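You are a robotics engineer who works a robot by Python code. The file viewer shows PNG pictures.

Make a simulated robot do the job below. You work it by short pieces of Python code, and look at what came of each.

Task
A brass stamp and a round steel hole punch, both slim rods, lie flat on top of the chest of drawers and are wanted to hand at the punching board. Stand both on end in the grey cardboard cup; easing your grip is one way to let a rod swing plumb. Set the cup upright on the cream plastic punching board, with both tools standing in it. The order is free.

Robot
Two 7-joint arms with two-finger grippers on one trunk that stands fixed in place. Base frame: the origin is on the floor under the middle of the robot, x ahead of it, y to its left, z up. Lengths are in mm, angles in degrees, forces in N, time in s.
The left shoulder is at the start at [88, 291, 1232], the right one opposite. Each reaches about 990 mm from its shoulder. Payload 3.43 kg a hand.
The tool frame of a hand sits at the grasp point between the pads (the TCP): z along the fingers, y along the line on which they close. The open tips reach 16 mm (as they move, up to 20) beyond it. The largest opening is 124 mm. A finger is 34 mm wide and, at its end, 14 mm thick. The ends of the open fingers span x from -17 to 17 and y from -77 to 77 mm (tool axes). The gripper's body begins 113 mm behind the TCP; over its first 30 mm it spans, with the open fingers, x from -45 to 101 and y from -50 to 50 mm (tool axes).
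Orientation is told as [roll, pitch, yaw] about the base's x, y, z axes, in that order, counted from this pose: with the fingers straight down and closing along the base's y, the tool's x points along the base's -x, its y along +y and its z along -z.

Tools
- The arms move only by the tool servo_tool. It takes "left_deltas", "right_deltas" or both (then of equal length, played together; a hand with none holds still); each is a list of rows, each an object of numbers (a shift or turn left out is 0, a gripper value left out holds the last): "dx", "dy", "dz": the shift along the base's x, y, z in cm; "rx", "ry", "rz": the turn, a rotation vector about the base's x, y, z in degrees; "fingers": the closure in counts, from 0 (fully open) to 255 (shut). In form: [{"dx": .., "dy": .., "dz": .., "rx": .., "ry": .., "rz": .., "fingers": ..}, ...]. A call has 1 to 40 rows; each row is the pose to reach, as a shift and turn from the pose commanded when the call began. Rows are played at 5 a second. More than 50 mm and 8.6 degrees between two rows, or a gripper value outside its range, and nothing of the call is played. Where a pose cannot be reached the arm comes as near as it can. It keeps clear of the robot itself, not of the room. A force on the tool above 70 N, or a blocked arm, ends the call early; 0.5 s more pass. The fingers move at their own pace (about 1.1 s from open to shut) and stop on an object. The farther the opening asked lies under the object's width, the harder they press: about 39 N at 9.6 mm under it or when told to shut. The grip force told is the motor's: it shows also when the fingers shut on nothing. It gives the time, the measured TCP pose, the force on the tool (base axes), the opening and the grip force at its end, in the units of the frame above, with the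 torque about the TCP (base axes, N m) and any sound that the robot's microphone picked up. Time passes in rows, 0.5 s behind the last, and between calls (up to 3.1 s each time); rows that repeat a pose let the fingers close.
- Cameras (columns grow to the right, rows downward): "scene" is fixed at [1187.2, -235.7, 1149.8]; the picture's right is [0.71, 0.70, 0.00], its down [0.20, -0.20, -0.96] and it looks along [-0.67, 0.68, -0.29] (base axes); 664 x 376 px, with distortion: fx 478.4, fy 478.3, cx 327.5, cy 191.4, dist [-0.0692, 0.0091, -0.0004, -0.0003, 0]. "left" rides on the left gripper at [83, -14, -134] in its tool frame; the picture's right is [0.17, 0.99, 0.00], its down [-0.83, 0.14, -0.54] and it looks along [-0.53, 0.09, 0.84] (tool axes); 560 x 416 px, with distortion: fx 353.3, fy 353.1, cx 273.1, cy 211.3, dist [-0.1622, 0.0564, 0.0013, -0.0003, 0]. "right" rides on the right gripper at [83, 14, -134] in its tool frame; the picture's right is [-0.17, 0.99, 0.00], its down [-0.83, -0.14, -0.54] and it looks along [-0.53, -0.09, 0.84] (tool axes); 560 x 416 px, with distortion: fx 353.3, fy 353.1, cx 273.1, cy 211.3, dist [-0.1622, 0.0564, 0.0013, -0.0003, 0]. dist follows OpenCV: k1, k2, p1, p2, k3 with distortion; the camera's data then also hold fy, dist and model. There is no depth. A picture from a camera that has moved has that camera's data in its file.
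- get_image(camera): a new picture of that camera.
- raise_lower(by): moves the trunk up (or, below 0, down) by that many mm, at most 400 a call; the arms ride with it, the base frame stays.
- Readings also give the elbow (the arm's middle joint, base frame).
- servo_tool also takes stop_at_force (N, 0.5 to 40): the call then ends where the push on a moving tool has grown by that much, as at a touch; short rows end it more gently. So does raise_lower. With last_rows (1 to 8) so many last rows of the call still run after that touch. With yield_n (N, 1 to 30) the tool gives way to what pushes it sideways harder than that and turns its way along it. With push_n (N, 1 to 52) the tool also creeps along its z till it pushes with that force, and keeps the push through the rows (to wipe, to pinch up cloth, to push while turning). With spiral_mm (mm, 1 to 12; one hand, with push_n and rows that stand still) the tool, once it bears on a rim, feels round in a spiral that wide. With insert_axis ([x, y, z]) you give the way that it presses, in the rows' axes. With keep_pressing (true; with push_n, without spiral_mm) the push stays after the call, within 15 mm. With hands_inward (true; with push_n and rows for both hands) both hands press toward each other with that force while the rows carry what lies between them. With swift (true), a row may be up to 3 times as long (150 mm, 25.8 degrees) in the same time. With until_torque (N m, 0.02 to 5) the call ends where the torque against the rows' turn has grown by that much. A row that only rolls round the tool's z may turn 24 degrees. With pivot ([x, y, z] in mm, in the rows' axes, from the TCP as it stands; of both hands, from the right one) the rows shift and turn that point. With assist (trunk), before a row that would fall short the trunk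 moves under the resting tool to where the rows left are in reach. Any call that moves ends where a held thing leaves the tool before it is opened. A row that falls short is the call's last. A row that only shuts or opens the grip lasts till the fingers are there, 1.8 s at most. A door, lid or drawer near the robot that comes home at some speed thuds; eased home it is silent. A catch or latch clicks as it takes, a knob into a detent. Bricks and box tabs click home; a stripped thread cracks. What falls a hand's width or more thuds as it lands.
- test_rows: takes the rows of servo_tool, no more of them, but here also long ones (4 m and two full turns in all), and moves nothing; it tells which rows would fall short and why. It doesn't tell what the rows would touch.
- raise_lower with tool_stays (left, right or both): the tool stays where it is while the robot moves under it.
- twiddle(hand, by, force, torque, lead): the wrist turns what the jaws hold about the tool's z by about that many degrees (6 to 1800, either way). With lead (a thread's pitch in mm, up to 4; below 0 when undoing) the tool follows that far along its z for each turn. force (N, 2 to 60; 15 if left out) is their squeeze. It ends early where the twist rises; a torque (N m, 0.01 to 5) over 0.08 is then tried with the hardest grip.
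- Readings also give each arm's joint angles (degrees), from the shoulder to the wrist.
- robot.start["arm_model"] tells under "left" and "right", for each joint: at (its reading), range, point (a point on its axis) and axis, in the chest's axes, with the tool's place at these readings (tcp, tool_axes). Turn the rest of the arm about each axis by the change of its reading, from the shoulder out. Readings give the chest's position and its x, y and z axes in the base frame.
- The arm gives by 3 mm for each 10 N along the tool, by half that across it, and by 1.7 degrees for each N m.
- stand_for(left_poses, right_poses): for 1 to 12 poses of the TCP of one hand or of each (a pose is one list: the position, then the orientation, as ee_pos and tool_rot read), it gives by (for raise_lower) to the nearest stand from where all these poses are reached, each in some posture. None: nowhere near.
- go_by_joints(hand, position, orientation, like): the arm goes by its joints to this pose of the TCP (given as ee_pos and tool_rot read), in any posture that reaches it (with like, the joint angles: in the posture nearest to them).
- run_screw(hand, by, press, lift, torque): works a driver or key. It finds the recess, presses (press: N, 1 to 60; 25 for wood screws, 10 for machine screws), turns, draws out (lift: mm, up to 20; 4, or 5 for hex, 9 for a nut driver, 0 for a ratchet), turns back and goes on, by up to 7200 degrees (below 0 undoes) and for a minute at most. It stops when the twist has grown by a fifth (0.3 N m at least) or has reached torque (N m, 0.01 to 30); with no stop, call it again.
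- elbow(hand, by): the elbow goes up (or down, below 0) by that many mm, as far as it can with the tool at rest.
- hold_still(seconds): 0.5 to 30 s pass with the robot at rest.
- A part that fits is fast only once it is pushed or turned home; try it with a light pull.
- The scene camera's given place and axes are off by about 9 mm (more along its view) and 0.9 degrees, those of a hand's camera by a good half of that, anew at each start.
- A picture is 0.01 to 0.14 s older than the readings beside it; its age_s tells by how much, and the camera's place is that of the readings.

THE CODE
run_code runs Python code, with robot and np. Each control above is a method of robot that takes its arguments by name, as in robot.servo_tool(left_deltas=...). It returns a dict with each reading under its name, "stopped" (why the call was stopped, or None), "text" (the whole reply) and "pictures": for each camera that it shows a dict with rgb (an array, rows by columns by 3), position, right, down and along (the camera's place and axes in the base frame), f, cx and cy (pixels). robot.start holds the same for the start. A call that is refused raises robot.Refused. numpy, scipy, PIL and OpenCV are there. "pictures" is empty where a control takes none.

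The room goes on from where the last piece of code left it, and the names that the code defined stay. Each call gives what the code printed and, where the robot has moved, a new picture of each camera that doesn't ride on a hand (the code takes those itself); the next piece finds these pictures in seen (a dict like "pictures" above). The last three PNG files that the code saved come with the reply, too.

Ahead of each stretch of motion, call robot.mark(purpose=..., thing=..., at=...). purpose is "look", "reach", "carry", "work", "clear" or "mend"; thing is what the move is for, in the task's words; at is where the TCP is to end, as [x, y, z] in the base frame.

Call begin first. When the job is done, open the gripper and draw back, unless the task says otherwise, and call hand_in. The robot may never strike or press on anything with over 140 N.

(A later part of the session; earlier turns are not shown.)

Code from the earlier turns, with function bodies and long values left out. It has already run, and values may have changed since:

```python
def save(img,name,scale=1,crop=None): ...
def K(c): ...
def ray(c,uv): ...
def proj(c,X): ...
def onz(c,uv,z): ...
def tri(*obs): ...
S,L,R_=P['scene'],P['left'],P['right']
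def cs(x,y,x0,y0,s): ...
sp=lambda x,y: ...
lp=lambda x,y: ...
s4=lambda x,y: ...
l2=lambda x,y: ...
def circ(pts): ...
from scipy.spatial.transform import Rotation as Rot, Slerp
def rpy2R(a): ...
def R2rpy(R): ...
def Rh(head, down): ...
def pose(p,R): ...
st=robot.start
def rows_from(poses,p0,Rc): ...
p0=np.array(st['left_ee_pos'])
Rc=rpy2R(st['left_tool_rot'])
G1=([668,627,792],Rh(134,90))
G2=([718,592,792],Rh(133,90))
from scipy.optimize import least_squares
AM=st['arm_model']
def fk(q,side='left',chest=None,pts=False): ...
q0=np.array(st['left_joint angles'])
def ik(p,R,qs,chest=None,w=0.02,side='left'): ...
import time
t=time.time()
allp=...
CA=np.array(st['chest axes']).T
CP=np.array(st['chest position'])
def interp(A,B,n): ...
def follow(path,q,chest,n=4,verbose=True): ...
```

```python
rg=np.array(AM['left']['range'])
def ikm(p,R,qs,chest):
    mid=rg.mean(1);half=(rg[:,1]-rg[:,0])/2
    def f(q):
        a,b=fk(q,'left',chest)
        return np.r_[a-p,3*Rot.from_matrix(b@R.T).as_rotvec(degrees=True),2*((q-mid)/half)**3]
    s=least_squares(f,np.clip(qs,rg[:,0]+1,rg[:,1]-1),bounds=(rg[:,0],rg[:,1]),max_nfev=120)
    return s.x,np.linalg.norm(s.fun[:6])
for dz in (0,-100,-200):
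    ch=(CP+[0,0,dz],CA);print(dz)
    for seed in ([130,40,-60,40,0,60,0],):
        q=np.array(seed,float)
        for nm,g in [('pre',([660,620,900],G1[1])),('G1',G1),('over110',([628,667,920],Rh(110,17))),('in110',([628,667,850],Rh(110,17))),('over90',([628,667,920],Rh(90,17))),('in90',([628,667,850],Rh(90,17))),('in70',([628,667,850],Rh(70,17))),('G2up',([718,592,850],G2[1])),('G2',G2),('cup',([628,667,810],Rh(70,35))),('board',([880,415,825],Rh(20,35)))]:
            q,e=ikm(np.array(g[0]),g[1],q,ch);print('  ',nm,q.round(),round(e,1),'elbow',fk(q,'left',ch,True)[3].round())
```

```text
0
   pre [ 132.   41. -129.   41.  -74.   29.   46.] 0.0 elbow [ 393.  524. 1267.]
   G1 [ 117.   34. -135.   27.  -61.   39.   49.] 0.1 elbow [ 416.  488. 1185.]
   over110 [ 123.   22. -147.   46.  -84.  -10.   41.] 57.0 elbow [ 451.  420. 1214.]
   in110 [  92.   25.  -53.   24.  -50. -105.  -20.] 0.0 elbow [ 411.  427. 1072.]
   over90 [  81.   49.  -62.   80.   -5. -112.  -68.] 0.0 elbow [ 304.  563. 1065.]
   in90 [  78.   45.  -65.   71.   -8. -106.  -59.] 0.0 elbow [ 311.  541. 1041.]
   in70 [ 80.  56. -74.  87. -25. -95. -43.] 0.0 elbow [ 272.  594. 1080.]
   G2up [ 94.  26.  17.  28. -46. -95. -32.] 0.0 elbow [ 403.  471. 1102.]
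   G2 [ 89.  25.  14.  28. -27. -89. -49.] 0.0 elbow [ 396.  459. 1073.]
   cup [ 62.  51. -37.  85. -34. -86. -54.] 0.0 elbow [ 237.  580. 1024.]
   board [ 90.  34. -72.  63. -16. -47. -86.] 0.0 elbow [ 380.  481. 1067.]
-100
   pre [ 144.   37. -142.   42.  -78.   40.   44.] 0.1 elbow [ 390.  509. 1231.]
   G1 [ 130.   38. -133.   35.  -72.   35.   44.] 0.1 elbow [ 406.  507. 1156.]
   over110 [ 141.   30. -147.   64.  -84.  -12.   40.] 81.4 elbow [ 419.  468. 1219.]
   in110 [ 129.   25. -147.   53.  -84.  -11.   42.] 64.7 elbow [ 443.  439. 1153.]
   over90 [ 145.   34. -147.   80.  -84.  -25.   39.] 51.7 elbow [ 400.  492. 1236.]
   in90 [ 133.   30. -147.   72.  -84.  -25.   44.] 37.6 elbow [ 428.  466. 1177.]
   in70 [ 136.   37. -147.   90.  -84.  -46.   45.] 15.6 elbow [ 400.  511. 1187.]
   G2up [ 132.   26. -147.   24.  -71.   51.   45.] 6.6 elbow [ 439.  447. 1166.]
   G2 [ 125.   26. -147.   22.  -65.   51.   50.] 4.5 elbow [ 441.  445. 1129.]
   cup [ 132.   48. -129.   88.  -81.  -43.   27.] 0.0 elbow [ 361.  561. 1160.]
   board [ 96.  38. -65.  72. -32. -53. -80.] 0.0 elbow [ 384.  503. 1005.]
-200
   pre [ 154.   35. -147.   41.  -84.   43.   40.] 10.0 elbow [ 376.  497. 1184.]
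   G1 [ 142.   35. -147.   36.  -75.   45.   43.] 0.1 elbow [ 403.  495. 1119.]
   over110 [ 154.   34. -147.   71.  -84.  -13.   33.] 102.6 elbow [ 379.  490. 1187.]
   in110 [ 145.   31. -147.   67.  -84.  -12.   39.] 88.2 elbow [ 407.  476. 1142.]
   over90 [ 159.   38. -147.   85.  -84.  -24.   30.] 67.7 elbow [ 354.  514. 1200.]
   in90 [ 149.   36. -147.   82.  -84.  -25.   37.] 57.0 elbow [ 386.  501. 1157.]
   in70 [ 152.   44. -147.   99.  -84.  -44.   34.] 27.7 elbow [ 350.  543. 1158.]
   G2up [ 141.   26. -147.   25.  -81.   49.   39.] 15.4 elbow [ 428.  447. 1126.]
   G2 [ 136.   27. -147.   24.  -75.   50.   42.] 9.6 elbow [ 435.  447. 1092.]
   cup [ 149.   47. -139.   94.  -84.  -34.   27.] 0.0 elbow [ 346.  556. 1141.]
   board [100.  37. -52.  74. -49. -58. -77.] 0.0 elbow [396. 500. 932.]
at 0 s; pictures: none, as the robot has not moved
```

```python
for dz in (0,-50,-100,-200):
    ch=(CP+[0,0,dz],CA);print(dz)
    for nm,g in [('pre',([660,620,900],G1[1])),('G1',G1),('over110',([628,667,920],Rh(110,17))),('in110',([628,667,850],Rh(110,17))),('over90',([628,667,920],Rh(90,17))),('in90',([628,667,850],Rh(90,17))),('in70',([628,667,850],Rh(70,17))),('G2up',([718,592,850],G2[1])),('G2',G2),('cup',([628,667,810],Rh(70,35))),('board',([880,415,825],Rh(20,35)))]:
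        q,e=ikm(np.array(g[0]),g[1],np.array([90,30,-20,40,-20,-90,-50.]),ch);print('  ',nm,q.round(),round(e,1),'elbow',fk(q,'left',ch,True)[3].round())
```

```text
0
   pre [  99.   30.   38.   23.  -84. -115.   -3.] 3.5 elbow [ 397.  499. 1132.]
   G1 [ 84.  28.  24.  35. -51. -94. -31.] 0.0 elbow [ 368.  485. 1051.]
   over110 [ 104.   20.  -56.    8.  -78. -102.    2.] 0.1 elbow [ 446.  396. 1137.]
   in110 [  92.   25.  -53.   24.  -50. -105.  -20.] 0.0 elbow [ 411.  427. 1072.]
   over90 [  81.   49.  -62.   80.   -5. -112.  -68.] 0.0 elbow [ 304.  563. 1065.]
   in90 [  78.   45.  -65.   71.   -8. -106.  -59.] 0.0 elbow [ 311.  541. 1041.]
   in70 [ 80.  56. -74.  87. -25. -95. -43.] 0.0 elbow [ 272.  594. 1080.]
   G2up [ 94.  26.  17.  28. -46. -95. -32.] 0.0 elbow [ 403.  471. 1102.]
   G2 [ 89.  25.  14.  28. -27. -89. -49.] 0.0 elbow [ 396.  459. 1073.]
   cup [ 62.  51. -37.  85. -34. -86. -54.] 0.0 elbow [ 237.  580. 1024.]
   board [ 90.  34. -72.  63. -16. -47. -86.] 0.0 elbow [ 380.  481. 1067.]
-50
   pre [117.  37.   2.   2. -84. -89.   1.] 7.0 elbow [ 397.  521. 1188.]
   G1 [  80.   23.   27.   53.  -23. -106.  -58.] 0.0 elbow [369. 454. 974.]
   over110 [ 110.   18.  -57.    2.  -84. -102.    5.] 3.4 elbow [ 457.  384. 1123.]
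   in110 [ 100.   21.  -52.   13.  -72. -105.   -2.] 0.1 elbow [ 437.  408. 1068.]
   over90 [  84.   52.  -63.   85.   -0. -115.  -75.] 1.4 elbow [ 303.  576. 1036.]
   in90 [  80.   48.  -63.   78.   -5. -111.  -66.] 0.0 elbow [ 306.  557. 1008.]
   in70 [ 78.  60. -68.  94. -17. -98. -56.] 0.0 elbow [ 256.  608. 1040.]
   G2up [  99.   27.   21.   28.  -54. -102.  -25.] 0.0 elbow [ 411.  473. 1077.]
   G2 [ 93.  26.  17.  28. -44. -94. -34.] 0.0 elbow [ 402.  470. 1048.]
   cup [ 57.  50. -25.  91. -28. -91. -69.] 0.0 elbow [224. 576. 961.]
   board [ 93.  36. -69.  68. -23. -50. -83.] 0.0 elbow [ 381.  495. 1037.]
-100
   pre [ 119.   36.   20.    2.  -84. -109.    2.] 7.5 elbow [ 393.  526. 1149.]
   G1 [  82.   24.   20.   58.   -4. -112.  -73.] 0.0 elbow [374. 455. 932.]
   over110 [ 113.   19.  -46.    2.  -84. -115.    1.] 10.8 elbow [ 457.  396. 1100.]
   in110 [108.  18. -61.   3. -84. -98.   6.] 0.2 elbow [ 456.  381. 1062.]
   over90 [  86.   55.  -60.   90.   -0. -115.  -80.] 12.4 elbow [ 295.  590. 1003.]
   in90 [  82.   50.  -61.   83.   -4. -114.  -71.] 0.0 elbow [303. 570. 975.]
   in70 [  77.   62.  -61.   99.  -12. -100.  -66.] 0.0 elbow [245. 617. 999.]
   G2up [  93.   22.   14.   49.   -5. -112.  -68.] 0.0 elbow [411. 445. 989.]
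   G2 [  98.   27.   20.   28.  -53. -101.  -26.] 0.0 elbow [ 410.  473. 1023.]
   cup [ 56.  48. -17.  96. -22. -96. -82.] 0.0 elbow [223. 572. 905.]
   board [ 96.  38. -65.  72. -32. -53. -80.] 0.0 elbow [ 384.  503. 1005.]
-200
   pre [ 128.   24.  -26.    2.   66. -115. -138.] 20.0 elbow [ 437.  437. 1102.]
   G1 [120.  37.  10.   2. -84. -99.   1.] 1.6 elbow [ 394.  525. 1054.]
   over110 [ 122.   20.  -49.    2.  -78. -115.  -13.] 30.4 elbow [ 457.  399. 1057.]
   in110 [ 116.   20.  -46.    2.  -84. -115.   -1.] 17.2 elbow [ 458.  398. 1017.]
   over90 [  91.   59.  -55.   97.   -0. -115.  -90.] 29.1 elbow [287. 607. 936.]
   in90 [  87.   56.  -58.   93.   -0. -115.  -83.] 18.1 elbow [291. 596. 913.]
   in70 [  75.   63.  -46.  106.   -8. -105.  -83.] 0.0 elbow [239. 623. 906.]
   G2up [ 119.   29.   20.   12.  -64. -112.  -15.] 0.1 elbow [ 418.  489. 1050.]
   G2 [  97.   23.   10.   47.    0. -115.  -73.] 4.4 elbow [419. 449. 916.]
   cup [  60.   46.   -9.  102.  -17. -105.  -99.] 0.0 elbow [246. 563. 809.]
   board [ 97.  36. -47.  75. -48. -60. -82.] 0.0 elbow [394. 495. 918.]
at 0 s; pictures: none, as the robot has not moved
```

```python
def rv(ax,deg): ax=np.array(ax,float);return Rot.from_rotvec(ax/np.linalg.norm(ax)*np.radians(deg)).as_matrix()
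U=np.array([0.69,-0.72,0]);N=np.array([0.72,0.69,0])
def T(ps): return robot.test_rows(left_deltas=rows_from(ps,p0,Rc))['text']
print((rv(U,5)@G2[1])[:,2])
for lean in (0,2,4,6,8,10):
    Rg=rv(U,lean)@G2[1]
    print(lean,'G2',T([([690,570,860],Rg),([718,592,815],Rg),([718,592,792],Rg),([712,586,830],Rg)]))
print('G1',T([([640,590,890],G1[1]),([668,627,840],G1[1]),G1,([668,627,840],G1[1])]))
for h in (80,70,60,50,40):
    print(h,T([G1,([668,620,850],G1[1])]+interp(([668,620,850],G1[1]),([640,630,930],Rh(h,17)),4)+[([628,667,925],Rh(h,17)),([628,667,850],Rh(h,17))]))
```

```text
[ 0.06292542  0.06030353 -0.9961947 ]
0 G2 left hand would fall short: row 2, 3, 4 (row 2: joint 2 at its end (1 is at the shoulder); short by 45.0 mm and 0.0 degrees; another posture of the arm reaches the last pose; with assist the robot looks for a place from which the rows are in reach)
2 G2 left hand would fall short: row 2, 3, 4 (row 2: joint 2 at its end (1 is at the shoulder); short by 33.0 mm and 0.0 degrees; another posture of the arm reaches the last pose; with assist the robot looks for a place from which the rows are in reach)
4 G2 left hand would fall short: row 2, 3, 4 (row 2: joint 2 at its end (1 is at the shoulder); short by 18.0 mm and 0.0 degrees; another posture of the arm reaches the last pose; with assist the robot looks for a place from which the rows are in reach)
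6 G2 left hand would fall short: row 2, 3 (row 2: joint 2 at its end (1 is at the shoulder); short by 6.0 mm and 0.0 degrees; another posture of the arm reaches the last pose; with assist the robot looks for a place from which the rows are in reach)
8 G2 every row is in reach
10 G2 every row is in reach
G1 every row is in reach
80 left hand would fall short: row 5, 6, 7, 8 (row 5: joint 2, 5 at its end (1 is at the shoulder); short by 17.0 mm and 18.0 degrees; another posture of the arm reaches the last pose; with assist the robot looks for a place from which the rows are in reach)
70 left hand would fall short: row 6, 7, 8 (row 6: joint 2, 5 at its end (1 is at the shoulder); short by 22.0 mm and 24.0 degrees; another posture of the arm reaches the last pose; with assist the robot looks for a place from which the rows are in reach)
60 left hand would fall short: row 6 (row 6: joint 2, 5 at its end (1 is at the shoulder); short by 5.0 mm and 6.0 degrees; another posture of the arm reaches the last pose; with assist the robot looks for a place from which the rows are in reach)
50 every row is in reach
40 every row is in reach
at 0 s; pictures: scene
```

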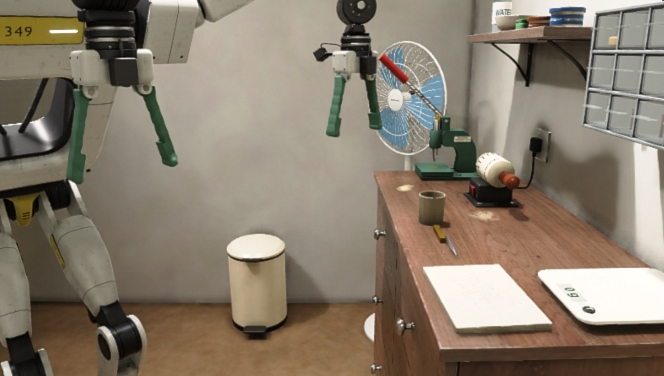

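```python
ch0=(CP,CA)
for g in [([640,590,900],G1[1]),([650,600,880],G1[1]),([640,590,920],rv(U,15)@G1[1]),([650,600,915],rv(U,20)@G1[1])]:
  for seed in ([90,30,-20,40,-20,-90,-50.],[132,41,-129,41,-74,29,46.]):
    q,e=ikm(np.array(g[0]),g[1],np.array(seed),ch0);print(g[0],q.round(),round(e,1))
    for s in np.linspace(0,1,9)[1:-1]:
        qq=q0*(1-s)+q*s;a,b=fk(qq);pp=fk(qq,pts=True)
        print('    ',a.round(),b[:,2].round(2),'wrist',pp[5].round(),'elb',pp[3].round())
```

```text
[640, 590, 900] [ 103.   31.   34.   13.  -84. -115.    1.] 23.8
     [ 572.  669. 1097.] [ 0.41  0.15 -0.9 ] wrist [ 473.  631. 1318.] elb [ 164.  645. 1366.]
     [ 566.  814. 1164.] [ 0.57  0.36 -0.74] wrist [ 426.  725. 1345.] elb [ 124.  668. 1308.]
     [ 511.  929. 1157.] [ 0.53  0.51 -0.68] wrist [ 382.  803. 1323.] elb [ 115.  676. 1239.]
     [ 466.  980. 1077.] [ 0.4   0.53 -0.75] wrist [ 367.  851. 1261.] elb [ 138.  669. 1173.]
     [467. 954. 968.] [ 0.28  0.39 -0.88] wrist [ 398.  859. 1183.] elb [ 189.  647. 1125.]
     [516. 861. 885.] [ 0.17  0.17 -0.97] wrist [ 475.  820. 1123.] elb [ 259.  612. 1103.]
     [587. 731. 860.] [ 0.04 -0.02 -1.  ] wrist [ 578.  735. 1105.] elb [ 334.  564. 1114.]
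[640, 590, 900] [ 135.   47. -124.   58.  -74.   21.   55.] 0.0
     [457. 628. 995.] [ 0.06 -0.06 -1.  ] wrist [ 442.  643. 1239.] elb [ 158.  643. 1373.]
     [421. 671. 947.] [ 0.1  -0.17 -0.98] wrist [ 397.  711. 1187.] elb [ 116.  666. 1317.]
     [409. 664. 880.] [ 0.11 -0.29 -0.95] wrist [ 382.  735. 1113.] elb [ 109.  676. 1252.]
     [425. 625. 818.] [ 0.09 -0.39 -0.92] wrist [ 404.  721. 1043.] elb [ 138.  672. 1196.]
     [463. 576. 782.] [ 0.03 -0.44 -0.9 ] wrist [ 457.  684. 1002.] elb [ 194.  656. 1165.]
     [515. 545. 777.] [-0.03 -0.39 -0.92] wrist [ 523.  641. 1002.] elb [ 261.  629. 1169.]
     [575. 548. 812.] [-0.05 -0.24 -0.97] wrist [ 588.  607. 1049.] elb [ 324.  595. 1209.]
[650, 600, 880] [  97.   28.   38.   23.  -84. -115.   -2.] 12.8
     [ 570.  660. 1089.] [ 0.4   0.14 -0.91] wrist [ 473.  625. 1312.] elb [ 165.  645. 1363.]
     [ 570.  797. 1153.] [ 0.57  0.34 -0.75] wrist [ 430.  713. 1336.] elb [ 125.  668. 1303.]
     [ 524.  909. 1150.] [ 0.55  0.5  -0.67] wrist [ 390.  787. 1315.] elb [ 115.  676. 1232.]
     [ 481.  964. 1079.] [ 0.43  0.53 -0.73] wrist [ 376.  833. 1257.] elb [ 137.  667. 1164.]
     [478. 947. 975.] [ 0.31  0.43 -0.85] wrist [ 403.  843. 1184.] elb [ 186.  644. 1111.]
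     [521. 865. 888.] [ 0.2   0.23 -0.95] wrist [ 473.  808. 1122.] elb [ 254.  605. 1083.]
     [589. 740. 853.] [ 0.08  0.04 -1.  ] wrist [ 570.  730. 1097.] elb [ 329.  554. 1086.]
[650, 600, 880] [ 131.   45. -124.   51.  -73.   22.   51.] 0.0
     [458. 631. 992.] [ 0.06 -0.07 -1.  ] wrist [ 443.  647. 1236.] elb [ 159.  644. 1370.]
     [421. 677. 940.] [ 0.1  -0.17 -0.98] wrist [ 396.  719. 1181.] elb [ 117.  667. 1313.]
     [407. 673. 869.] [ 0.11 -0.3  -0.95] wrist [ 379.  745. 1101.] elb [ 111.  676. 1246.]
     [421. 634. 802.] [ 0.08 -0.4  -0.91] wrist [ 400.  732. 1026.] elb [ 141.  671. 1188.]
     [458. 586. 761.] [ 0.02 -0.45 -0.89] wrist [453. 695. 980.] elb [ 198.  652. 1155.]
     [511. 555. 753.] [-0.04 -0.4  -0.92] wrist [521. 653. 978.] elb [ 268.  623. 1156.]
     [577. 559. 788.] [-0.06 -0.25 -0.97] wrist [ 592.  619. 1025.] elb [ 333.  586. 1193.]
[640, 590, 920] [  67.   20.   17.   89.    1. -115.  -72.] 0.0
     [ 579.  591. 1035.] [ 0.42  0.02 -0.91] wrist [ 475.  587. 1257.] elb [ 171.  648. 1350.]
     [ 637.  660. 1085.] [ 0.72  0.13 -0.68] wrist [ 459.  628. 1251.] elb [ 131.  671. 1281.]
     [ 656.  739. 1127.] [ 0.84  0.34 -0.43] wrist [ 451.  656. 1233.] elb [ 114.  675. 1201.]
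     [ 643.  808. 1133.] [ 0.77  0.56 -0.31] wrist [ 455.  670. 1208.] elb [ 121.  659. 1121.]
     [ 619.  843. 1094.] [ 0.6   0.72 -0.36] wrist [ 473.  667. 1181.] elb [ 151.  625. 1049.]
     [ 607.  822. 1023.] [ 0.42  0.72 -0.56] wrist [ 504.  646. 1159.] elb [200. 573. 994.]
     [617. 734. 953.] [ 0.29  0.52 -0.8 ] wrist [ 547.  606. 1149.] elb [259. 508. 963.]
[640, 590, 920] [ 136.   58. -113.   80.  -74.   -4.   66.] 0.0
     [ 464.  624. 1004.] [ 0.08 -0.   -1.  ] wrist [ 444.  624. 1248.] elb [ 160.  639. 1381.]
     [434. 670. 971.] [ 0.13 -0.04 -0.99] wrist [ 402.  681. 1214.] elb [ 115.  662. 1336.]
     [425. 676. 918.] [ 0.15 -0.11 -0.98] wrist [ 387.  703. 1159.] elb [ 101.  674. 1279.]
     [441. 650. 866.] [ 0.15 -0.17 -0.97] wrist [ 404.  692. 1105.] elb [ 118.  676. 1228.]
     [480. 611. 833.] [ 0.14 -0.2  -0.97] wrist [ 446.  659. 1071.] elb [ 162.  668. 1195.]
     [530. 578. 827.] [ 0.12 -0.15 -0.98] wrist [ 501.  615. 1067.] elb [ 218.  652. 1191.]
     [585. 568. 854.] [ 0.13 -0.03 -0.99] wrist [ 553.  574. 1097.] elb [ 274.  628. 1219.]
[650, 600, 915] [  65.   21.   17.   90.    1. -109.  -71.] 0.0
     [ 576.  588. 1031.] [ 0.41  0.01 -0.91] wrist [ 475.  586. 1254.] elb [ 172.  648. 1350.]
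     [ 634.  653. 1077.] [ 0.71  0.11 -0.69] wrist [ 460.  626. 1247.] elb [ 132.  671. 1281.]
     [ 657.  727. 1116.] [ 0.84  0.3  -0.45] wrist [ 452.  654. 1228.] elb [ 113.  675. 1202.]
     [ 650.  794. 1124.] [ 0.79  0.52 -0.32] wrist [ 455.  667. 1202.] elb [ 119.  659. 1121.]
     [ 630.  830. 1090.] [ 0.64  0.68 -0.34] wrist [ 472.  663. 1174.] elb [ 147.  625. 1049.]
     [ 619.  815. 1023.] [ 0.48  0.71 -0.52] wrist [ 503.  641. 1151.] elb [193. 575. 993.]
     [628. 736. 953.] [ 0.34  0.55 -0.76] wrist [ 543.  601. 1140.] elb [250. 510. 959.]
[650, 600, 915] [ 132.   59. -109.   81.  -73.  -11.   66.] 0.0
     [ 467.  624. 1005.] [ 0.09  0.01 -1.  ] wrist [ 445.  621. 1249.] elb [ 162.  639. 1382.]
     [439. 675. 974.] [ 0.14 -0.01 -0.99] wrist [ 405.  677. 1216.] elb [ 117.  661. 1338.]
     [429. 686. 922.] [ 0.17 -0.06 -0.98] wrist [ 389.  700. 1164.] elb [ 101.  673. 1283.]
     [445. 666. 871.] [ 0.17 -0.11 -0.98] wrist [ 403.  692. 1111.] elb [ 116.  676. 1232.]
     [483. 631. 836.] [ 0.17 -0.12 -0.98] wrist [ 443.  660. 1076.] elb [ 156.  669. 1197.]
     [535. 598. 828.] [ 0.16 -0.08 -0.98] wrist [ 495.  617. 1069.] elb [ 210.  654. 1189.]
     [592. 585. 852.] [ 0.19  0.04 -0.98] wrist [ 547.  574. 1092.] elb [ 266.  632. 1212.]
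at 0 s; pictures: none, as the robot has not moved
```

```python
def onplane(c,uv,nrm,val):
    o,d=ray(c,uv);return o+d*(val-o@nrm)/(d@nrm)
print('lever',onplane(S,(381,57),U,U@np.array([420,990,0])).round(), 'press base',onz(S,(416,172),771).round(),onz(S,(421,180),771).round())
print('wall n',N@np.array([618,1180,0]),N@np.array([1057,743,0]))
b=onplane(S,(527,86),N,1280);print('bracket',b.round(),'shelf front',onplane(S,(490,43),U,U@b).round(),N@onplane(S,(490,43),U,U@b))
print('organiser',onplane(S,(584,124),N,1170).round(),onplane(S,(596,12),N,1170).round())
print('motor top',onplane(S,(490,153),N,N@np.array([660,905,0])).round(),'knob',tri((S,s4(580,187)),(L,l2(985,652))))
def dev(q):
    a=np.array([fk(q0*(1-s)+q*s)[0] for s in np.linspace(0,1,13)])
    d=a[-1]-a[0];s=np.clip((a-a[0])@d/(d@d),0,1)
    return np.linalg.norm(a-a[0]-np.outer(s,d),axis=1).max().round(),(min(a[0,2],a[-1,2])-a[:,2].min()).round(),(a@N).max().round()
def ik3(p,R,j3,qs):
    def f(q):
        a,b=fk(q)
        return np.r_[a-p,3*Rot.from_matrix(b@R.T).as_rotvec(degrees=True),0.05*(q[2]-j3)]
    s=least_squares(f,np.clip(qs,rg[:,0]+1,rg[:,1]-1),bounds=(rg[:,0],rg[:,1]),max_nfev=40)
    return s.x,np.linalg.norm(s.fun[:6])
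for p in ([560,560,930],[610,585,900],[630,595,880]):
  for lean in (10,20):
    for j3 in (15,-15,-45,-70):
        q,e=ik3(np.array(p),rv(U,lean)@G1[1],j3,np.array([70,30,j3,80,0,-90,-60.]))
        print(p,lean,q.round(),round(e,1),dev(q))
```

```text
lever [ 302.  877. 1130.] press base [ 342. 1025.  771.] [409. 954. 771.]
wall n 1259.1599999999999 1273.71
bracket [ 583. 1246. 1047.] shelf front [ 492. 1159. 1173.] 1154.5504863572469
organiser [ 905.  751. 1017.] [ 898.  758. 1223.]
motor top [630. 937. 890.] knob (array([709.9, 861. , 857.7]), [1.9, 1.9])
[560, 560, 930] 10 [  54.   14.   25.  111.    0. -115.  -74.] 43.1 (np.float64(266.0), np.float64(0.0), np.float64(969.0))
[560, 560, 930] 10 [  54.   14.   25.  111.    0. -115.  -74.] 43.1 (np.float64(266.0), np.float64(0.0), np.float64(969.0))
[560, 560, 930] 10 [  54.   14.   25.  111.    0. -115.  -74.] 43.1 (np.float64(266.0), np.float64(0.0), np.float64(969.0))
[560, 560, 930] 10 [  54.   14.   25.  111.    0. -115.  -74.] 43.1 (np.float64(266.0), np.float64(0.0), np.float64(969.0))
[560, 560, 930] 20 [  52.   16.   22.  114.    0. -115.  -71.] 17.8 (np.float64(248.0), np.float64(0.0), np.float64(958.0))
[560, 560, 930] 20 [  52.   16.   22.  114.    0. -115.  -71.] 17.8 (np.float64(249.0), np.float64(0.0), np.float64(958.0))
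[560, 560, 930] 20 [  52.   16.   22.  114.    1. -115.  -71.] 17.8 (np.float64(249.0), np.float64(0.0), np.float64(958.0))
[560, 560, 930] 20 [  52.   16.   21.  114.    1. -115.  -71.] 17.8 (np.float64(249.0), np.float64(0.0), np.float64(958.0))
[610, 585, 900] 10 [  63.   18.   22.   93.    0. -115.  -74.] 13.4 (np.float64(315.0), np.float64(0.0), np.float64(1019.0))
[610, 585, 900] 10 [  63.   18.   22.   93.    0. -115.  -74.] 13.4 (np.float64(315.0), np.float64(0.0), np.float64(1019.0))
[610, 585, 900] 10 [  63.   18.   22.   93.    1. -115.  -74.] 13.4 (np.float64(315.0), np.float64(0.0), np.float64(1019.0))
[610, 585, 900] 10 [  63.   18.   22.   93.    1. -115.  -74.] 13.4 (np.float64(316.0), np.float64(0.0), np.float64(1019.0))
[610, 585, 900] 20 [  58.   21.   15.   99.   10. -112.  -76.] 0.0 (np.float64(288.0), np.float64(0.0), np.float64(1006.0))
[610, 585, 900] 20 [  58.   31.   -1.   97.   44. -115.  -94.] 0.0 (np.float64(324.0), np.float64(0.0), np.float64(1022.0))
[610, 585, 900] 20 [  58.   31.   -2.   97.   44. -115.  -94.] 0.1 (np.float64(324.0), np.float64(0.0), np.float64(1022.0))
[610, 585, 900] 20 [  58.   31.   -2.   97.   45. -115.  -94.] 0.2 (np.float64(324.0), np.float64(0.0), np.float64(1022.0))
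[630, 595, 880] 10 [  66.   22.   15.   84.   13. -114.  -82.] 0.0 (np.float64(347.0), np.float64(0.0), np.float64(1043.0))
[630, 595, 880] 10 [  66.   25.    8.   83.   29. -115.  -91.] 0.1 (np.float64(363.0), np.float64(0.0), np.float64(1051.0))
[630, 595, 880] 10 [  66.   25.    8.   83.   29. -115.  -92.] 0.2 (np.float64(363.0), np.float64(0.0), np.float64(1051.0))
[630, 595, 880] 10 [  66.   25.    7.   83.   29. -115.  -92.] 0.3 (np.float64(363.0), np.float64(0.0), np.float64(1051.0))
[630, 595, 880] 20 [  59.   21.   15.   93.   10. -107.  -76.] 0.0 (np.float64(297.0), np.float64(0.0), np.float64(1019.0))
[630, 595, 880] 20 [  64.   35.  -14.   86.   70. -115. -112.] 0.0 (np.float64(373.0), np.float64(0.0), np.float64(1048.0))
[630, 595, 880] 20 [  64.   35.  -14.   86.   70. -115. -112.] 0.1 (np.float64(373.0), np.float64(0.0), np.float64(1048.0))
[630, 595, 880] 20 [  64.   35.  -14.   86.   70. -115. -112.] 0.1 (np.float64(373.0), np.float64(0.0), np.float64(1048.0))
at 0 s; pictures: none, as the robot has not moved
```

```python
for p in ([600,580,920],[630,595,900],[640,605,880]):
  for yaw in (0,-25,-46):
   for lean in (25,35,45):
        Rg=rv(U,lean)@rpy2R([0,0,yaw])
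        q,e=ik3(np.array(p),Rg,25,np.array([55,20,25,100,-10,-95,-60.]))
        print(p,yaw,lean,q.round(),round(e,1),[float(v) for v in dev(q)])
```

```text
[600, 580, 920] 0 25 [  58.   14.   25.  106.  -15. -112.  -16.] 0.0 [245.0, 0.0, 976.0]
[600, 580, 920] 0 35 [  52.   14.   25.  112.  -25. -103.   -5.] 0.0 [186.0, 0.0, 943.0]
[600, 580, 920] 0 45 [ 47.  18.  25. 115. -51. -95.  23.] 0.0 [117.0, 0.0, 900.0]
[600, 580, 920] -25 25 [  58.   14.   25.  106.  -15. -112.  -41.] 0.0 [245.0, 0.0, 976.0]
[600, 580, 920] -25 35 [  52.   14.   25.  112.  -25. -103.  -30.] 0.0 [186.0, 0.0, 943.0]
[600, 580, 920] -25 45 [ 47.  18.  25. 115. -51. -95.  -2.] 0.0 [117.0, 0.0, 900.0]
[600, 580, 920] -46 25 [  58.   14.   25.  106.  -15. -112.  -62.] 0.0 [245.0, 0.0, 976.0]
[600, 580, 920] -46 35 [  52.   14.   25.  112.  -25. -103.  -51.] 0.0 [186.0, 0.0, 943.0]
[600, 580, 920] -46 45 [ 47.  18.  25. 115. -51. -95. -23.] 0.0 [117.0, 0.0, 900.0]
[630, 595, 900] 0 25 [  60.   16.   25.   98.  -20. -106.  -11.] 0.0 [250.0, 0.0, 992.0]
[630, 595, 900] 0 35 [ 54.  16.  25. 103. -35. -98.   5.] 0.0 [186.0, 0.0, 957.0]
[630, 595, 900] 0 45 [ 53.  26.  19. 103. -81. -89.  58.] 0.0 [138.0, 1.0, 893.0]
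[630, 595, 900] -25 25 [  60.   16.   25.   98.  -20. -106.  -36.] 0.0 [250.0, 0.0, 992.0]
[630, 595, 900] -25 35 [ 54.  16.  25. 103. -35. -98. -20.] 0.0 [186.0, 0.0, 957.0]
[630, 595, 900] -25 45 [ 53.  26.  19. 103. -78. -89.  31.] 0.0 [136.0, 0.0, 894.0]
[630, 595, 900] -46 25 [  60.   16.   25.   98.  -20. -106.  -57.] 0.0 [250.0, 0.0, 992.0]
[630, 595, 900] -46 35 [ 54.  16.  25. 103. -35. -98. -41.] 0.0 [186.0, 0.0, 957.0]
[630, 595, 900] -46 45 [ 53.  26.  19. 103. -77. -89.  10.] 0.0 [135.0, 0.0, 895.0]
[640, 605, 880] 0 25 [  60.   17.   25.   93.  -21. -102.   -9.] 0.0 [253.0, 0.0, 998.0]
[640, 605, 880] 0 35 [ 55.  19.  25.  98. -44. -94.  14.] 0.0 [183.0, 0.0, 958.0]
[640, 605, 880] 0 45 [ 46.  32.  11. 103. -42. -83.  33.] 0.0 [120.0, 0.0, 924.0]
[640, 605, 880] -25 25 [  60.   17.   25.   93.  -21. -102.  -34.] 0.0 [253.0, 0.0, 998.0]
[640, 605, 880] -25 35 [ 55.  19.  25.  98. -44. -94. -11.] 0.0 [183.0, 0.0, 958.0]
[640, 605, 880] -25 45 [ 46.  32.  11. 103. -42. -83.   8.] 0.0 [120.0, 0.0, 924.0]
[640, 605, 880] -46 25 [  60.   17.   25.   93.  -21. -102.  -55.] 0.0 [253.0, 0.0, 998.0]
[640, 605, 880] -46 35 [ 55.  19.  25.  98. -44. -94. -32.] 0.0 [183.0, 0.0, 958.0]
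[640, 605, 880] -46 45 [ 46.  32.  11. 103. -42. -83. -13.] 0.0 [120.0, 0.0, 924.0]
at 0 s; pictures: none, as the robot has not moved
```

```python
W0=([620,585,905],rv(U,37)@G1[1])
qw,e=ik3(np.array(W0[0]),W0[1],25,np.array([55,20,25,100,-10,-95,-60.]));print(qw.round(),e,dev(qw))
for h in (90,70):
    print(h)
    Rm=interp(G1,([0,0,0],Rh(h,17)),2)[0][1]
    follow([('pre',([664,622,835],G1[1])),('G1',G1),('up',([675,620,830],G1[1])),('mid',([665,630,900],Rm)),('over',([628,680,925],Rh(h,17))),('in',([628,675,850],Rh(h,17))),('back',([640,610,880],Rh(h,25))),('G2up',([712,586,835],G2[1])),('G2',G2),('up',([712,586,830],G2[1])),('mid',([675,620,910],Rm)),('over',([628,680,945],Rh(h,17))),('in',([628,675,870],Rh(h,17))),('back',([620,600,860],Rh(h,30))),('cup',([628,667,810],Rh(70,35))),('board',([880,415,825],Rh(20,35)))],qw,ch0,5)
```

```text
[ 52.  16.  25. 107. -37. -99. -38.] 3.665728316877928e-13 (np.float64(171.0), np.float64(0.0), np.float64(941.0))
90
   pre [  80.   22.   29.   53.  -31. -107.  -52.] 0.0 elbow [ 367.  451. 1020.]
   G1 [ 79.  24.  26.  46. -29. -99. -52.] 0.0 elbow [ 362.  461. 1020.]
   up [  81.   23.   27.   49.  -29. -104.  -52.] 0.0 elbow [ 372.  455. 1029.]
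   mid [  79.   28.   -6.   62.  -38. -113.  -47.] 0.0 elbow [ 361.  467. 1025.]
   over [  75.   43.  -37.   74.  -51. -115.  -38.] 0.0 elbow [ 310.  537. 1035.]
   in [  77.   41.  -50.   64.  -48. -107.  -29.] 0.0 elbow [ 322.  523. 1032.]
   back [  73.   36.  -37.   75.  -40. -115.  -45.] 0.0 elbow [ 319.  503. 1008.]
   G2up [  86.   22.   20.   43.  -21. -101.  -54.] 0.0 elbow [ 392.  443. 1050.]
   G2 [ 88.  23.  15.  32. -19. -91. -56.] 0.0 elbow [ 395.  451. 1063.]
   up [  86.   22.   19.   42.  -21. -100.  -55.] 0.0 elbow [ 391.  443. 1049.]
   mid [  81.   28.   -9.   62.  -31. -114.  -52.] 0.0 elbow [ 367.  465. 1031.]
   over [  76.   45.  -39.   78.  -43. -115.  -46.] 0.0 elbow [ 305.  547. 1042.]
   in [  76.   43.  -49.   69.  -41. -109.  -37.] 0.0 elbow [ 313.  534. 1035.]
   back [  67.   36.  -30.   81.  -36. -115.  -50.] 0.0 elbow [296. 505. 988.]
   cup [ 63.  51. -38.  84. -39. -85. -50.] 0.0 elbow [ 241.  580. 1027.]
   board [ 93.  34. -77.  63. -17. -46. -81.] 0.0 elbow [ 386.  483. 1080.]
70
   pre [  80.   22.   29.   53.  -31. -107.  -52.] 0.0 elbow [ 367.  451. 1020.]
   G1 [ 79.  24.  26.  46. -29. -99. -52.] 0.0 elbow [ 362.  461. 1020.]
   up [  81.   23.   27.   49.  -29. -104.  -52.] 0.0 elbow [ 372.  455. 1029.]
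   mid [  73.   29.   -2.   73.  -43. -110.  -50.] 0.0 elbow [334. 474. 998.]
   over [ 73.  56. -47.  91. -56. -99. -32.] 0.0 elbow [ 258.  596. 1070.]
   in [ 81.  54. -69.  83. -51. -94. -21.] 0.0 elbow [ 284.  585. 1078.]
   back [  67.   46.  -37.   91.  -54. -103.  -40.] 0.0 elbow [ 272.  552. 1016.]
   G2up [  86.   22.   20.   41.  -28. -100.  -49.] 0.0 elbow [ 393.  446. 1055.]
   G2 [ 88.  24.  15.  30. -23. -90. -52.] 0.0 elbow [ 396.  456. 1068.]
   up [ 86.  22.  20.  41. -27. -99. -49.] 0.0 elbow [ 392.  447. 1053.]
   mid [  75.   28.   -3.   72.  -43. -111.  -50.] 0.0 elbow [ 344.  469. 1005.]
   over [  71.   55.  -41.   93.  -58. -101.  -35.] 0.0 elbow [ 255.  595. 1064.]
   in [ 79.  55. -63.  85. -55. -96. -22.] 0.0 elbow [ 278.  588. 1075.]
   back [  60.   43.  -26.   94.  -55. -104.  -43.] 0.0 elbow [250. 542. 988.]
   cup [ 66.  52. -40.  83. -49. -84. -39.] 0.0 elbow [ 252.  579. 1036.]
   board [ 96.  35. -83.  63. -19. -44. -75.] 0.0 elbow [ 392.  483. 1094.]
at 0 s; pictures: none, as the robot has not moved
```

```python
W0=([628,580,915],rv(U,37)@G1[1])
qw,e=ik3(np.array(W0[0]),W0[1],25,qw);print(qw.round(),e,dev(qw))
for s in np.linspace(0.6,1,9):
    a,b=fk(q0*(1-s)+qw*s);print(a.round(),[(a+b@[0,y,16]).round() for y in (-77,77)])
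def show(r):
    print('stopped:',r['stopped'],'t',r.get('t'))
    for k in ['left_ee_pos','left_tool_rot','left_force','left_torque','left_opening','left_gripper_force','left_joint angles','left_elbow','chest position']: print('  ',k,r.get(k))
robot.mark(purpose='reach',thing='brass stamp',at=[float(v) for v in W0[0]])
try:
    r=robot.go_by_joints(hand='left',position=[float(v) for v in W0[0]],orientation=[float(v) for v in R2rpy(W0[1])],like=[float(v) for v in qw])
    print(r['text'])
    L1=robot.get_image(camera='left')['pictures']['left'];save(L1['rgb'],'l.png',2)
except robot.Refused as ex: print('refused',ex)
```

```text
[  55.   15.   25.  106.  -40. -100.  -36.] 7.349030230497331e-13 (np.float64(172.0), np.float64(0.0), np.float64(943.0))
[ 620.  719. 1019.] [array([623., 676., 953.]), array([ 641.,  776., 1069.])]
[ 620.  720. 1009.] [array([622., 680., 941.]), array([ 641.,  776., 1060.])]
[620. 717. 996.] [array([620., 679., 927.]), array([ 642.,  771., 1048.])]
[620. 708. 981.] [array([616., 672., 912.]), array([ 644.,  762., 1034.])]
[620. 694. 966.] [array([612., 658., 897.]), array([ 648.,  747., 1017.])]
[621. 674. 951.] [array([607., 638., 882.]), array([654., 727., 999.])]
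[623. 648. 937.] [array([602., 612., 870.]), array([661., 701., 981.])]
[626. 617. 924.] [array([597., 580., 861.]), array([670., 668., 964.])]
[628. 580. 915.] [array([591., 544., 856.]), array([679., 629., 949.])]
t: 6.2
left_ee_pos: [628.8, 581.0, 914.7]
left_tool_rot: [37.0, -0.2, -46.1]
left_force: [1.4, 0.1, 0.1]
left_torque: [0.01, 0.0, 0.0]
left_opening: 124.1
left_gripper_force: 0.0
left_joint angles: [54.5, 15.3, 24.8, 106.5, -39.2, -100.1, -37.0]
left_elbow: [258.6, 405.8, 906.7]
right_ee_pos: [512.0, 22.4, 1007.9]
right_tool_rot: [-0.1, 0.0, 0.0]
right_force: [0.2, 0.1, 1.5]
right_torque: [-0.01, 0.02, -0.01]
right_opening: 123.8
right_gripper_force: 0.0
right_joint angles: [151.0, -2.9, -110.9, 94.0, -65.4, 27.8, -172.5]
right_elbow: [428.6, -241.9, 1407.9]
trunk travel left (down, up): [-387.0, 204.0]
chest position: [70.4, -0.4, 1242.4]
chest axes: [[0.8523, 0.0001, -0.5231], [0.0, 1.0, 0.0001], [0.5231, 0.0, 0.8523]]
at 6 s; pictures: scene, l.png
```

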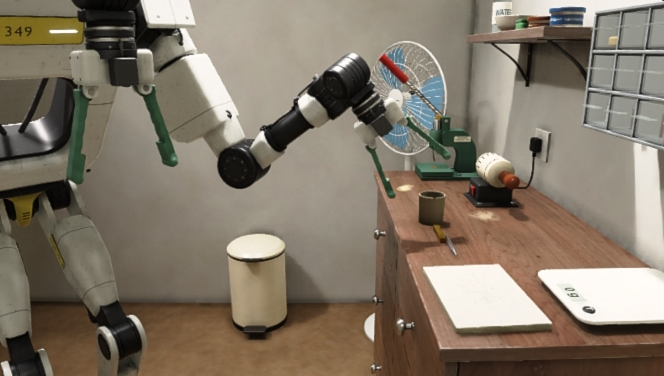

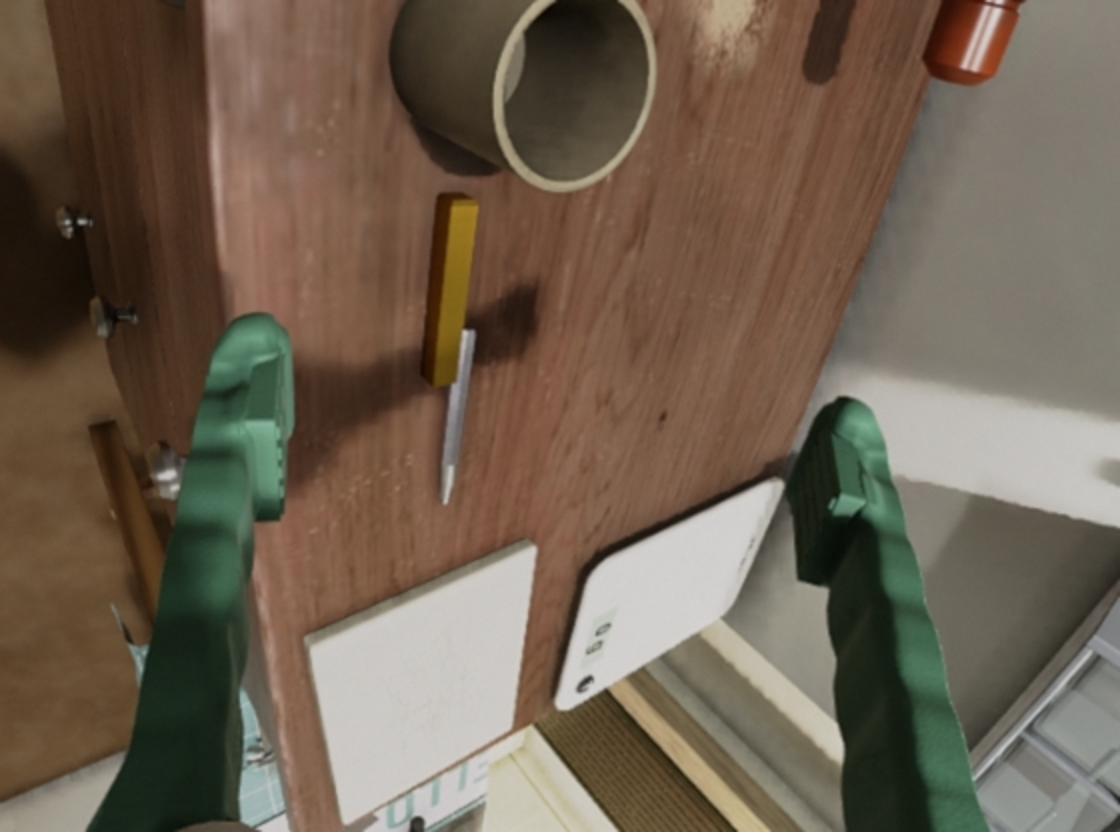

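```python
def avg(cam,n=4):
    ps=[robot.get_image(camera=cam)['pictures'][cam] for _ in range(n)]
    c=dict(ps[-1]);c['rgb']=np.mean([p['rgb'] for p in ps],0);return c
L1=avg('left',3)
save(L1['rgb'],'a.png',7,(190,88,260,260))
save(L1['rgb'],'b.png',7,(185,0,340,110))
save(L1['rgb'],'c.png',5,(140,230,400,416))
```

```text
at 6 s; pictures: a.png, b.png, c.png
```

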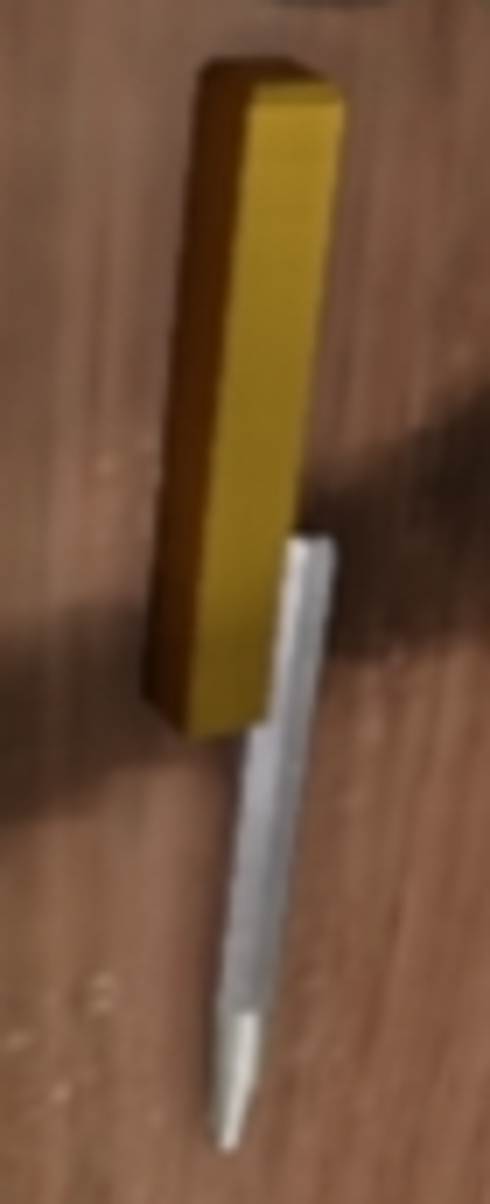

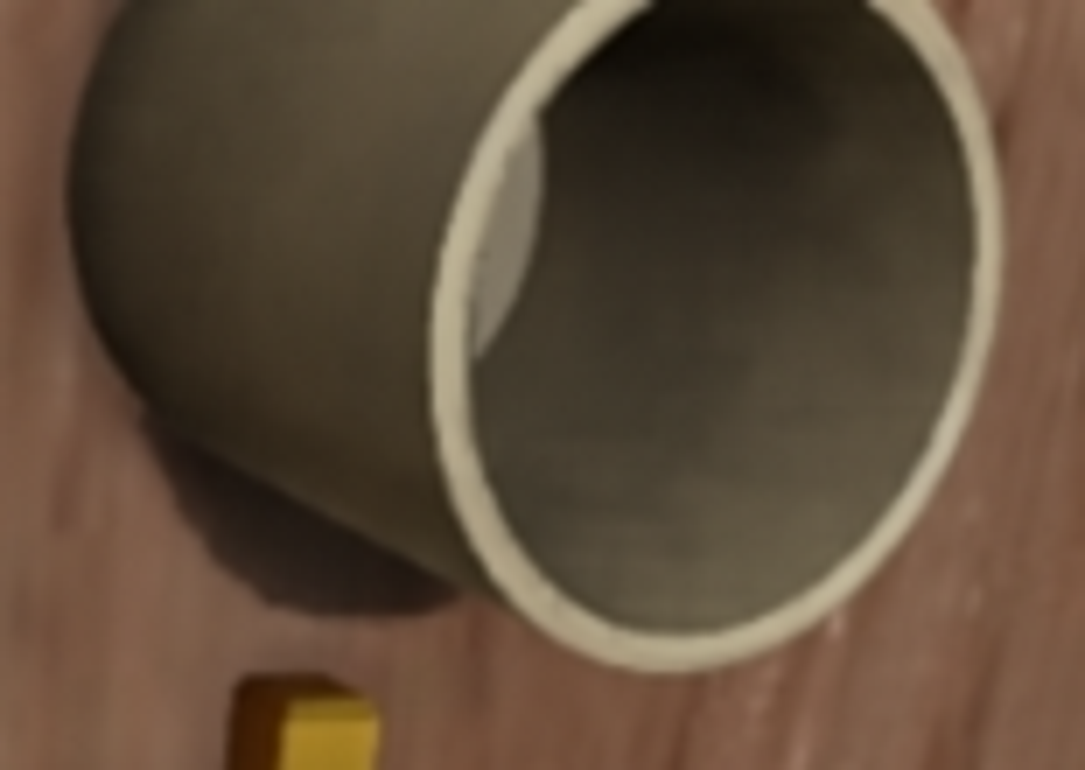

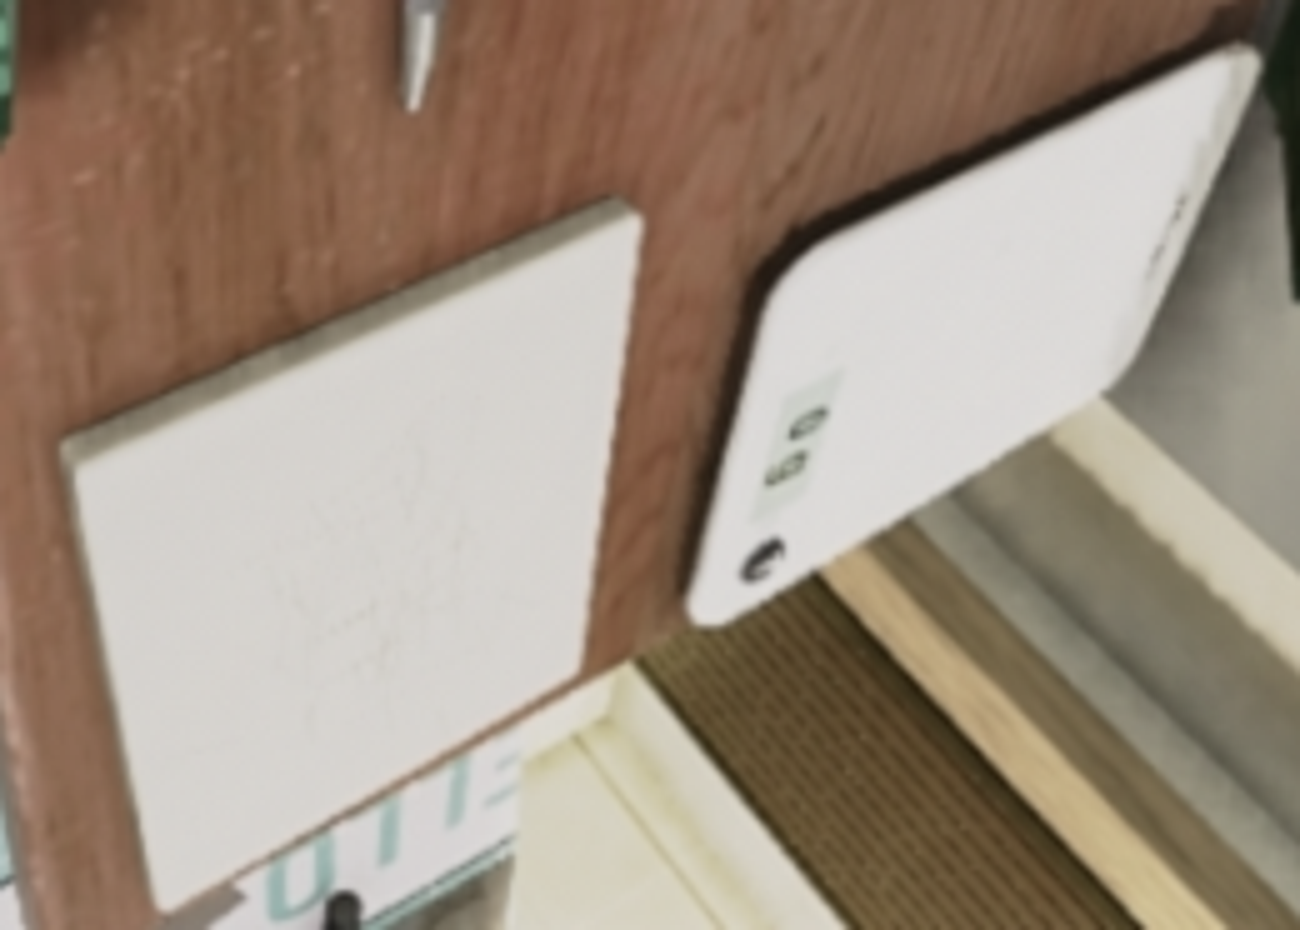

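```python
a1=lambda x,y:cs(x,y,190,88,7); b1=lambda x,y:cs(x,y,185,0,7); c1=lambda x,y:cs(x,y,140,230,5)
CAM={'S':S,'L':L,'L1':L1}
OBS={
 'tip':[('S',sp(514,752)),('L',lp(70,676)),('L1',a1(227,1146))],
 'stA':[('S',sp(351,583)),('L',lp(297,511)),('L1',a1(188,741))],
 'stB':[('S',sp(405,581)),('L',lp(325,538)),('L1',a1(267,722))],
 'stC':[('L',lp(608,348)),('L1',a1(250,106))],
 'stD':[('L',lp(633,382)),('L1',a1(343,101))],
 'stE':[('S',sp(352,628)),('L',lp(294,482)),('L1',a1(143,694))],
 'b1':[('S',s4(252,549)),('L',l2(326,559)),('L1',c1(76,466))],
 'b2':[('S',s4(555,537)),('L',l2(461,663)),('L1',c1(641,217))],
 'b3':[('S',s4(768,772)),('L',l2(298,750)),('L1',c1(580,670))],
 'b4':[('S',s4(386,795)),('L1',c1(162,912))],
 'btn':[('S',s4(916,718)),('L',l2(362,783)),('L1',c1(763,561))],
 'knot':[('S',s4(714,506)),('L',l2(592,690)),('L1',l2(662,416))],
}
def corr(c,e):
    M=np.array([c['right'],c['down'],c['along']]).T
    u_,s_,vt=np.linalg.svd(M);M=u_@vt
    M2=M@Rot.from_rotvec(np.radians(e[3:])).as_matrix()
    d=dict(c);d['position']=np.array(c['position'])+M@e[:3];d['right'],d['down'],d['along']=M2.T
    return d
def bundle(extra=None):
    names=list(OBS);X0=[tri(*[(CAM[k],uv) for k,uv in OBS[n]])[0] for n in names]
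    hv=[k for k in CAM if k[0]=='L']
    def cams(x):
        C={k:corr(CAM[k],x[:6] if k[0]=='S' else x[6:12]+x[12+6*hv.index(k):18+6*hv.index(k)]) for k in CAM};return C
    o=12+6*len(hv)
    def f(x):
        C=cams(x);X=dict(zip(names,x[o:].reshape(-1,3)))
        r=[x[:6]/[5,5,8,.55,.55,.55],x[6:12]/[3,3,4,.3,.3,.3],x[12:o]/np.tile([.4,.4,.4,.07,.07,.07],len(hv))]
        for n in names:
            for k,uv in OBS[n]: r.append((proj(C[k],X[n])[0]-uv)/0.5)
        zb=np.array([X[n][2] for n in ('b1','b2','b3','b4')]);r.append((zb-zb.mean())/0.2)
        zb=np.array([X[n][2] for n in ('stA','stB','stC','stD')]);r.append((zb-zb.mean())/0.2)
        r.append([(X['knot'][2]-X['stE'][2])/0.2]);r.append((X['stA']-X['stE'])[:2]/0.2)
        if extra: r+=extra(C,X,x)
        return np.concatenate(r)
    s=least_squares(f,np.r_[np.zeros(o),np.ravel(X0)])
    sd=np.sqrt(np.diag(np.linalg.inv(s.jac.T@s.jac)))
    print('cost',s.cost,len(s.fun)-len(s.x),'scene',s.x[:6].round(2),'hand',s.x[6:12].round(2),sd[6:12].round(2))
    X=dict(zip(names,s.x[o:].reshape(-1,3)))
    for n,d in zip(names,sd[o:].reshape(-1,3)): print(n,X[n].round(1),d.round(1))
    return cams(s.x),X,s.x
C,X,xx=bundle()
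rimL=[lp(*q) for q in [(738,430),(770,355),(850,290),(930,272),(1010,291),(1045,462),(980,515),(870,543),(780,510)]]
rimL1=[b1(*q) for q in [(585,0),(500,110),(445,230),(429,360),(450,510),(530,620),(670,675),(800,635),(925,510),(988,370),(1001,230),(975,95),(920,0)]]
for z in (830,834,838,842): print(z,circ([onz(C['L'],q,z) for q in rimL])[:2],circ([onz(C['L1'],q,z) for q in rimL1])[:2],onz(C['S'],sp(273,146),z).round(1))
```

```text
cost 18.178120107889008 41 scene [ 1.17 -3.01  1.43  0.53 -0.62  0.35] hand [-4.03 -4.59 -0.46 -0.21 -0.    0.39] [1.66 1.37 3.31 0.17 0.16 0.2 ]
tip [767.4 520.  787.5] [2.8 1.4 3.3]
stA [705.  562.3 793. ] [2.7 1.3 3.3]
stB [712.3 570.  793.1] [2.7 1.4 3.3]
stC [651.5 618.2 793.1] [2.6 1.5 3.4]
stD [659.6 625.9 793.1] [2.6 1.5 3.4]
stE [705.1 562.4 781.7] [2.7 1.3 3.4]
b1 [755.8 425.2 792.2] [2.6 1.6 3.1]
b2 [848.8 526.  792.2] [3.  1.5 3.1]
b3 [995.1 394.  792.3] [3.5 1.9 3.1]
b4 [904.  290.8 792.2] [3.1 2.3 3. ]
btn [1024.9  452.2  800.7] [3.7 1.9 3.1]
knot [877.7 634.6 781.6] [3.4 1.7 3.4]
830 (array([631.6, 667. ]), np.float64(31.8)) (array([632. , 666.9]), np.float64(33.2)) [586.8 708.6 830. ]
834 (array([628.7, 665.1]), np.float64(31.4)) (array([629. , 664.9]), np.float64(32.5)) [594.3 697.  834. ]
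838 (array([625.8, 663.1]), np.float64(30.9)) (array([626.1, 663. ]), np.float64(31.8)) [601.7 685.3 838. ]
842 (array([622.8, 661.2]), np.float64(30.5)) (array([623.2, 661. ]), np.float64(31.0)) [609.2 673.6 842. ]
at 6 s; pictures: none, as the robot has not moved
```

```python
from scipy.interpolate import PchipInterpolator
cmd=[np.array(W0[0],float),W0[1].copy(),0.]
def cnt(w): return float(np.clip(255*(1-w/124.),0,255))
def path(wps,n,knots=None,start=None):
    s0=start or cmd
    W=[tuple(s0)]+[tuple(w) for w in wps]
    F=[]
    for w in W: F.append(w[2] if len(w)>2 and w[2] is not None else F[-1])
    Pp=np.array([w[0] for w in W],float)
    V=np.array([Rot.from_matrix(w[1]@s0[1].T).as_rotvec(degrees=True) for w in W])
    if knots is None:
        d=np.hypot(np.linalg.norm(np.diff(Pp,axis=0),axis=1)/30,np.linalg.norm(np.diff(V,axis=0),axis=1)/7)+1e-6
        knots=np.r_[0,np.cumsum(d)]/d.sum()
    I=PchipInterpolator(knots,np.c_[Pp,V,F])
    tt=(np.arange(n)+.5)/n; v=np.minimum(1,np.minimum(tt,1-tt)/0.2+0.1); s=np.cumsum(v)/v.sum()
    return [(x[:3],Rot.from_rotvec(x[3:6],degrees=True).as_matrix()@s0[1],float(np.clip(round(x[6]),0,255))) for x in I(np.clip(s,0,1))]
def steps(ps):
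    a=[tuple(cmd)]+list(ps)
    return round(max(np.linalg.norm(np.array(a[i+1][0])-a[i][0]) for i in range(len(ps))),1),round(max(np.degrees(Rot.from_matrix(a[i+1][1]@a[i][1].T).magnitude()) for i in range(len(ps))),1)
def test(ps): return robot.test_rows(left_deltas=rows_from([p[:2] for p in ps],cmd[0],cmd[1]))['text']
def play(ps,**kw):
    if all(len(p)<3 or p[2]==cmd[2] for p in ps): ps2=[p[:2] for p in ps]
    else: ps2=ps
    r=robot.servo_tool(left_deltas=rows_from(ps2,cmd[0],cmd[1]),**kw)
    cmd[0]=np.array(ps[-1][0],float);cmd[1]=ps[-1][1]
    if len(ps[-1])>2: cmd[2]=ps[-1][2]
    if r['stopped']:
        print('STOPPED',r['text']);cmd[0]=np.array(r['left_ee_pos']);cmd[1]=rpy2R(r['left_tool_rot'])
    show(r);return r
d=(X['stA']+X['stB']-X['stC']-X['stD']);hd=np.degrees(np.arctan2(-d[1],-d[0]));print(hd)
Rg1=Rh(hd,90)
ps=path([([665,612,848],Rg1,cnt(36))],8);print(steps(ps),test(ps))
Rm=interp((p0,Rg1),(p0,Rh(75,17)),2)[0][1]
print(test(ps+[([660,618,802],Rg1),([665,612,835],Rg1),([660,620,910],Rm),([622,675,935],Rh(75,17)),([622,668,860],Rh(75,17)),([630,610,890],Rh(75,25)),([705,585,845],Rg1),([707,585,802],Rg1),([705,585,835],Rg1),([670,615,920],Rm),([622,675,955],Rh(75,17)),([622,668,880],Rh(75,17))]))
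```

```text
133.54115453924527
(np.float64(12.2), np.float64(5.4)) every row is in reach
every row is in reach
at 6 s; pictures: scene
```

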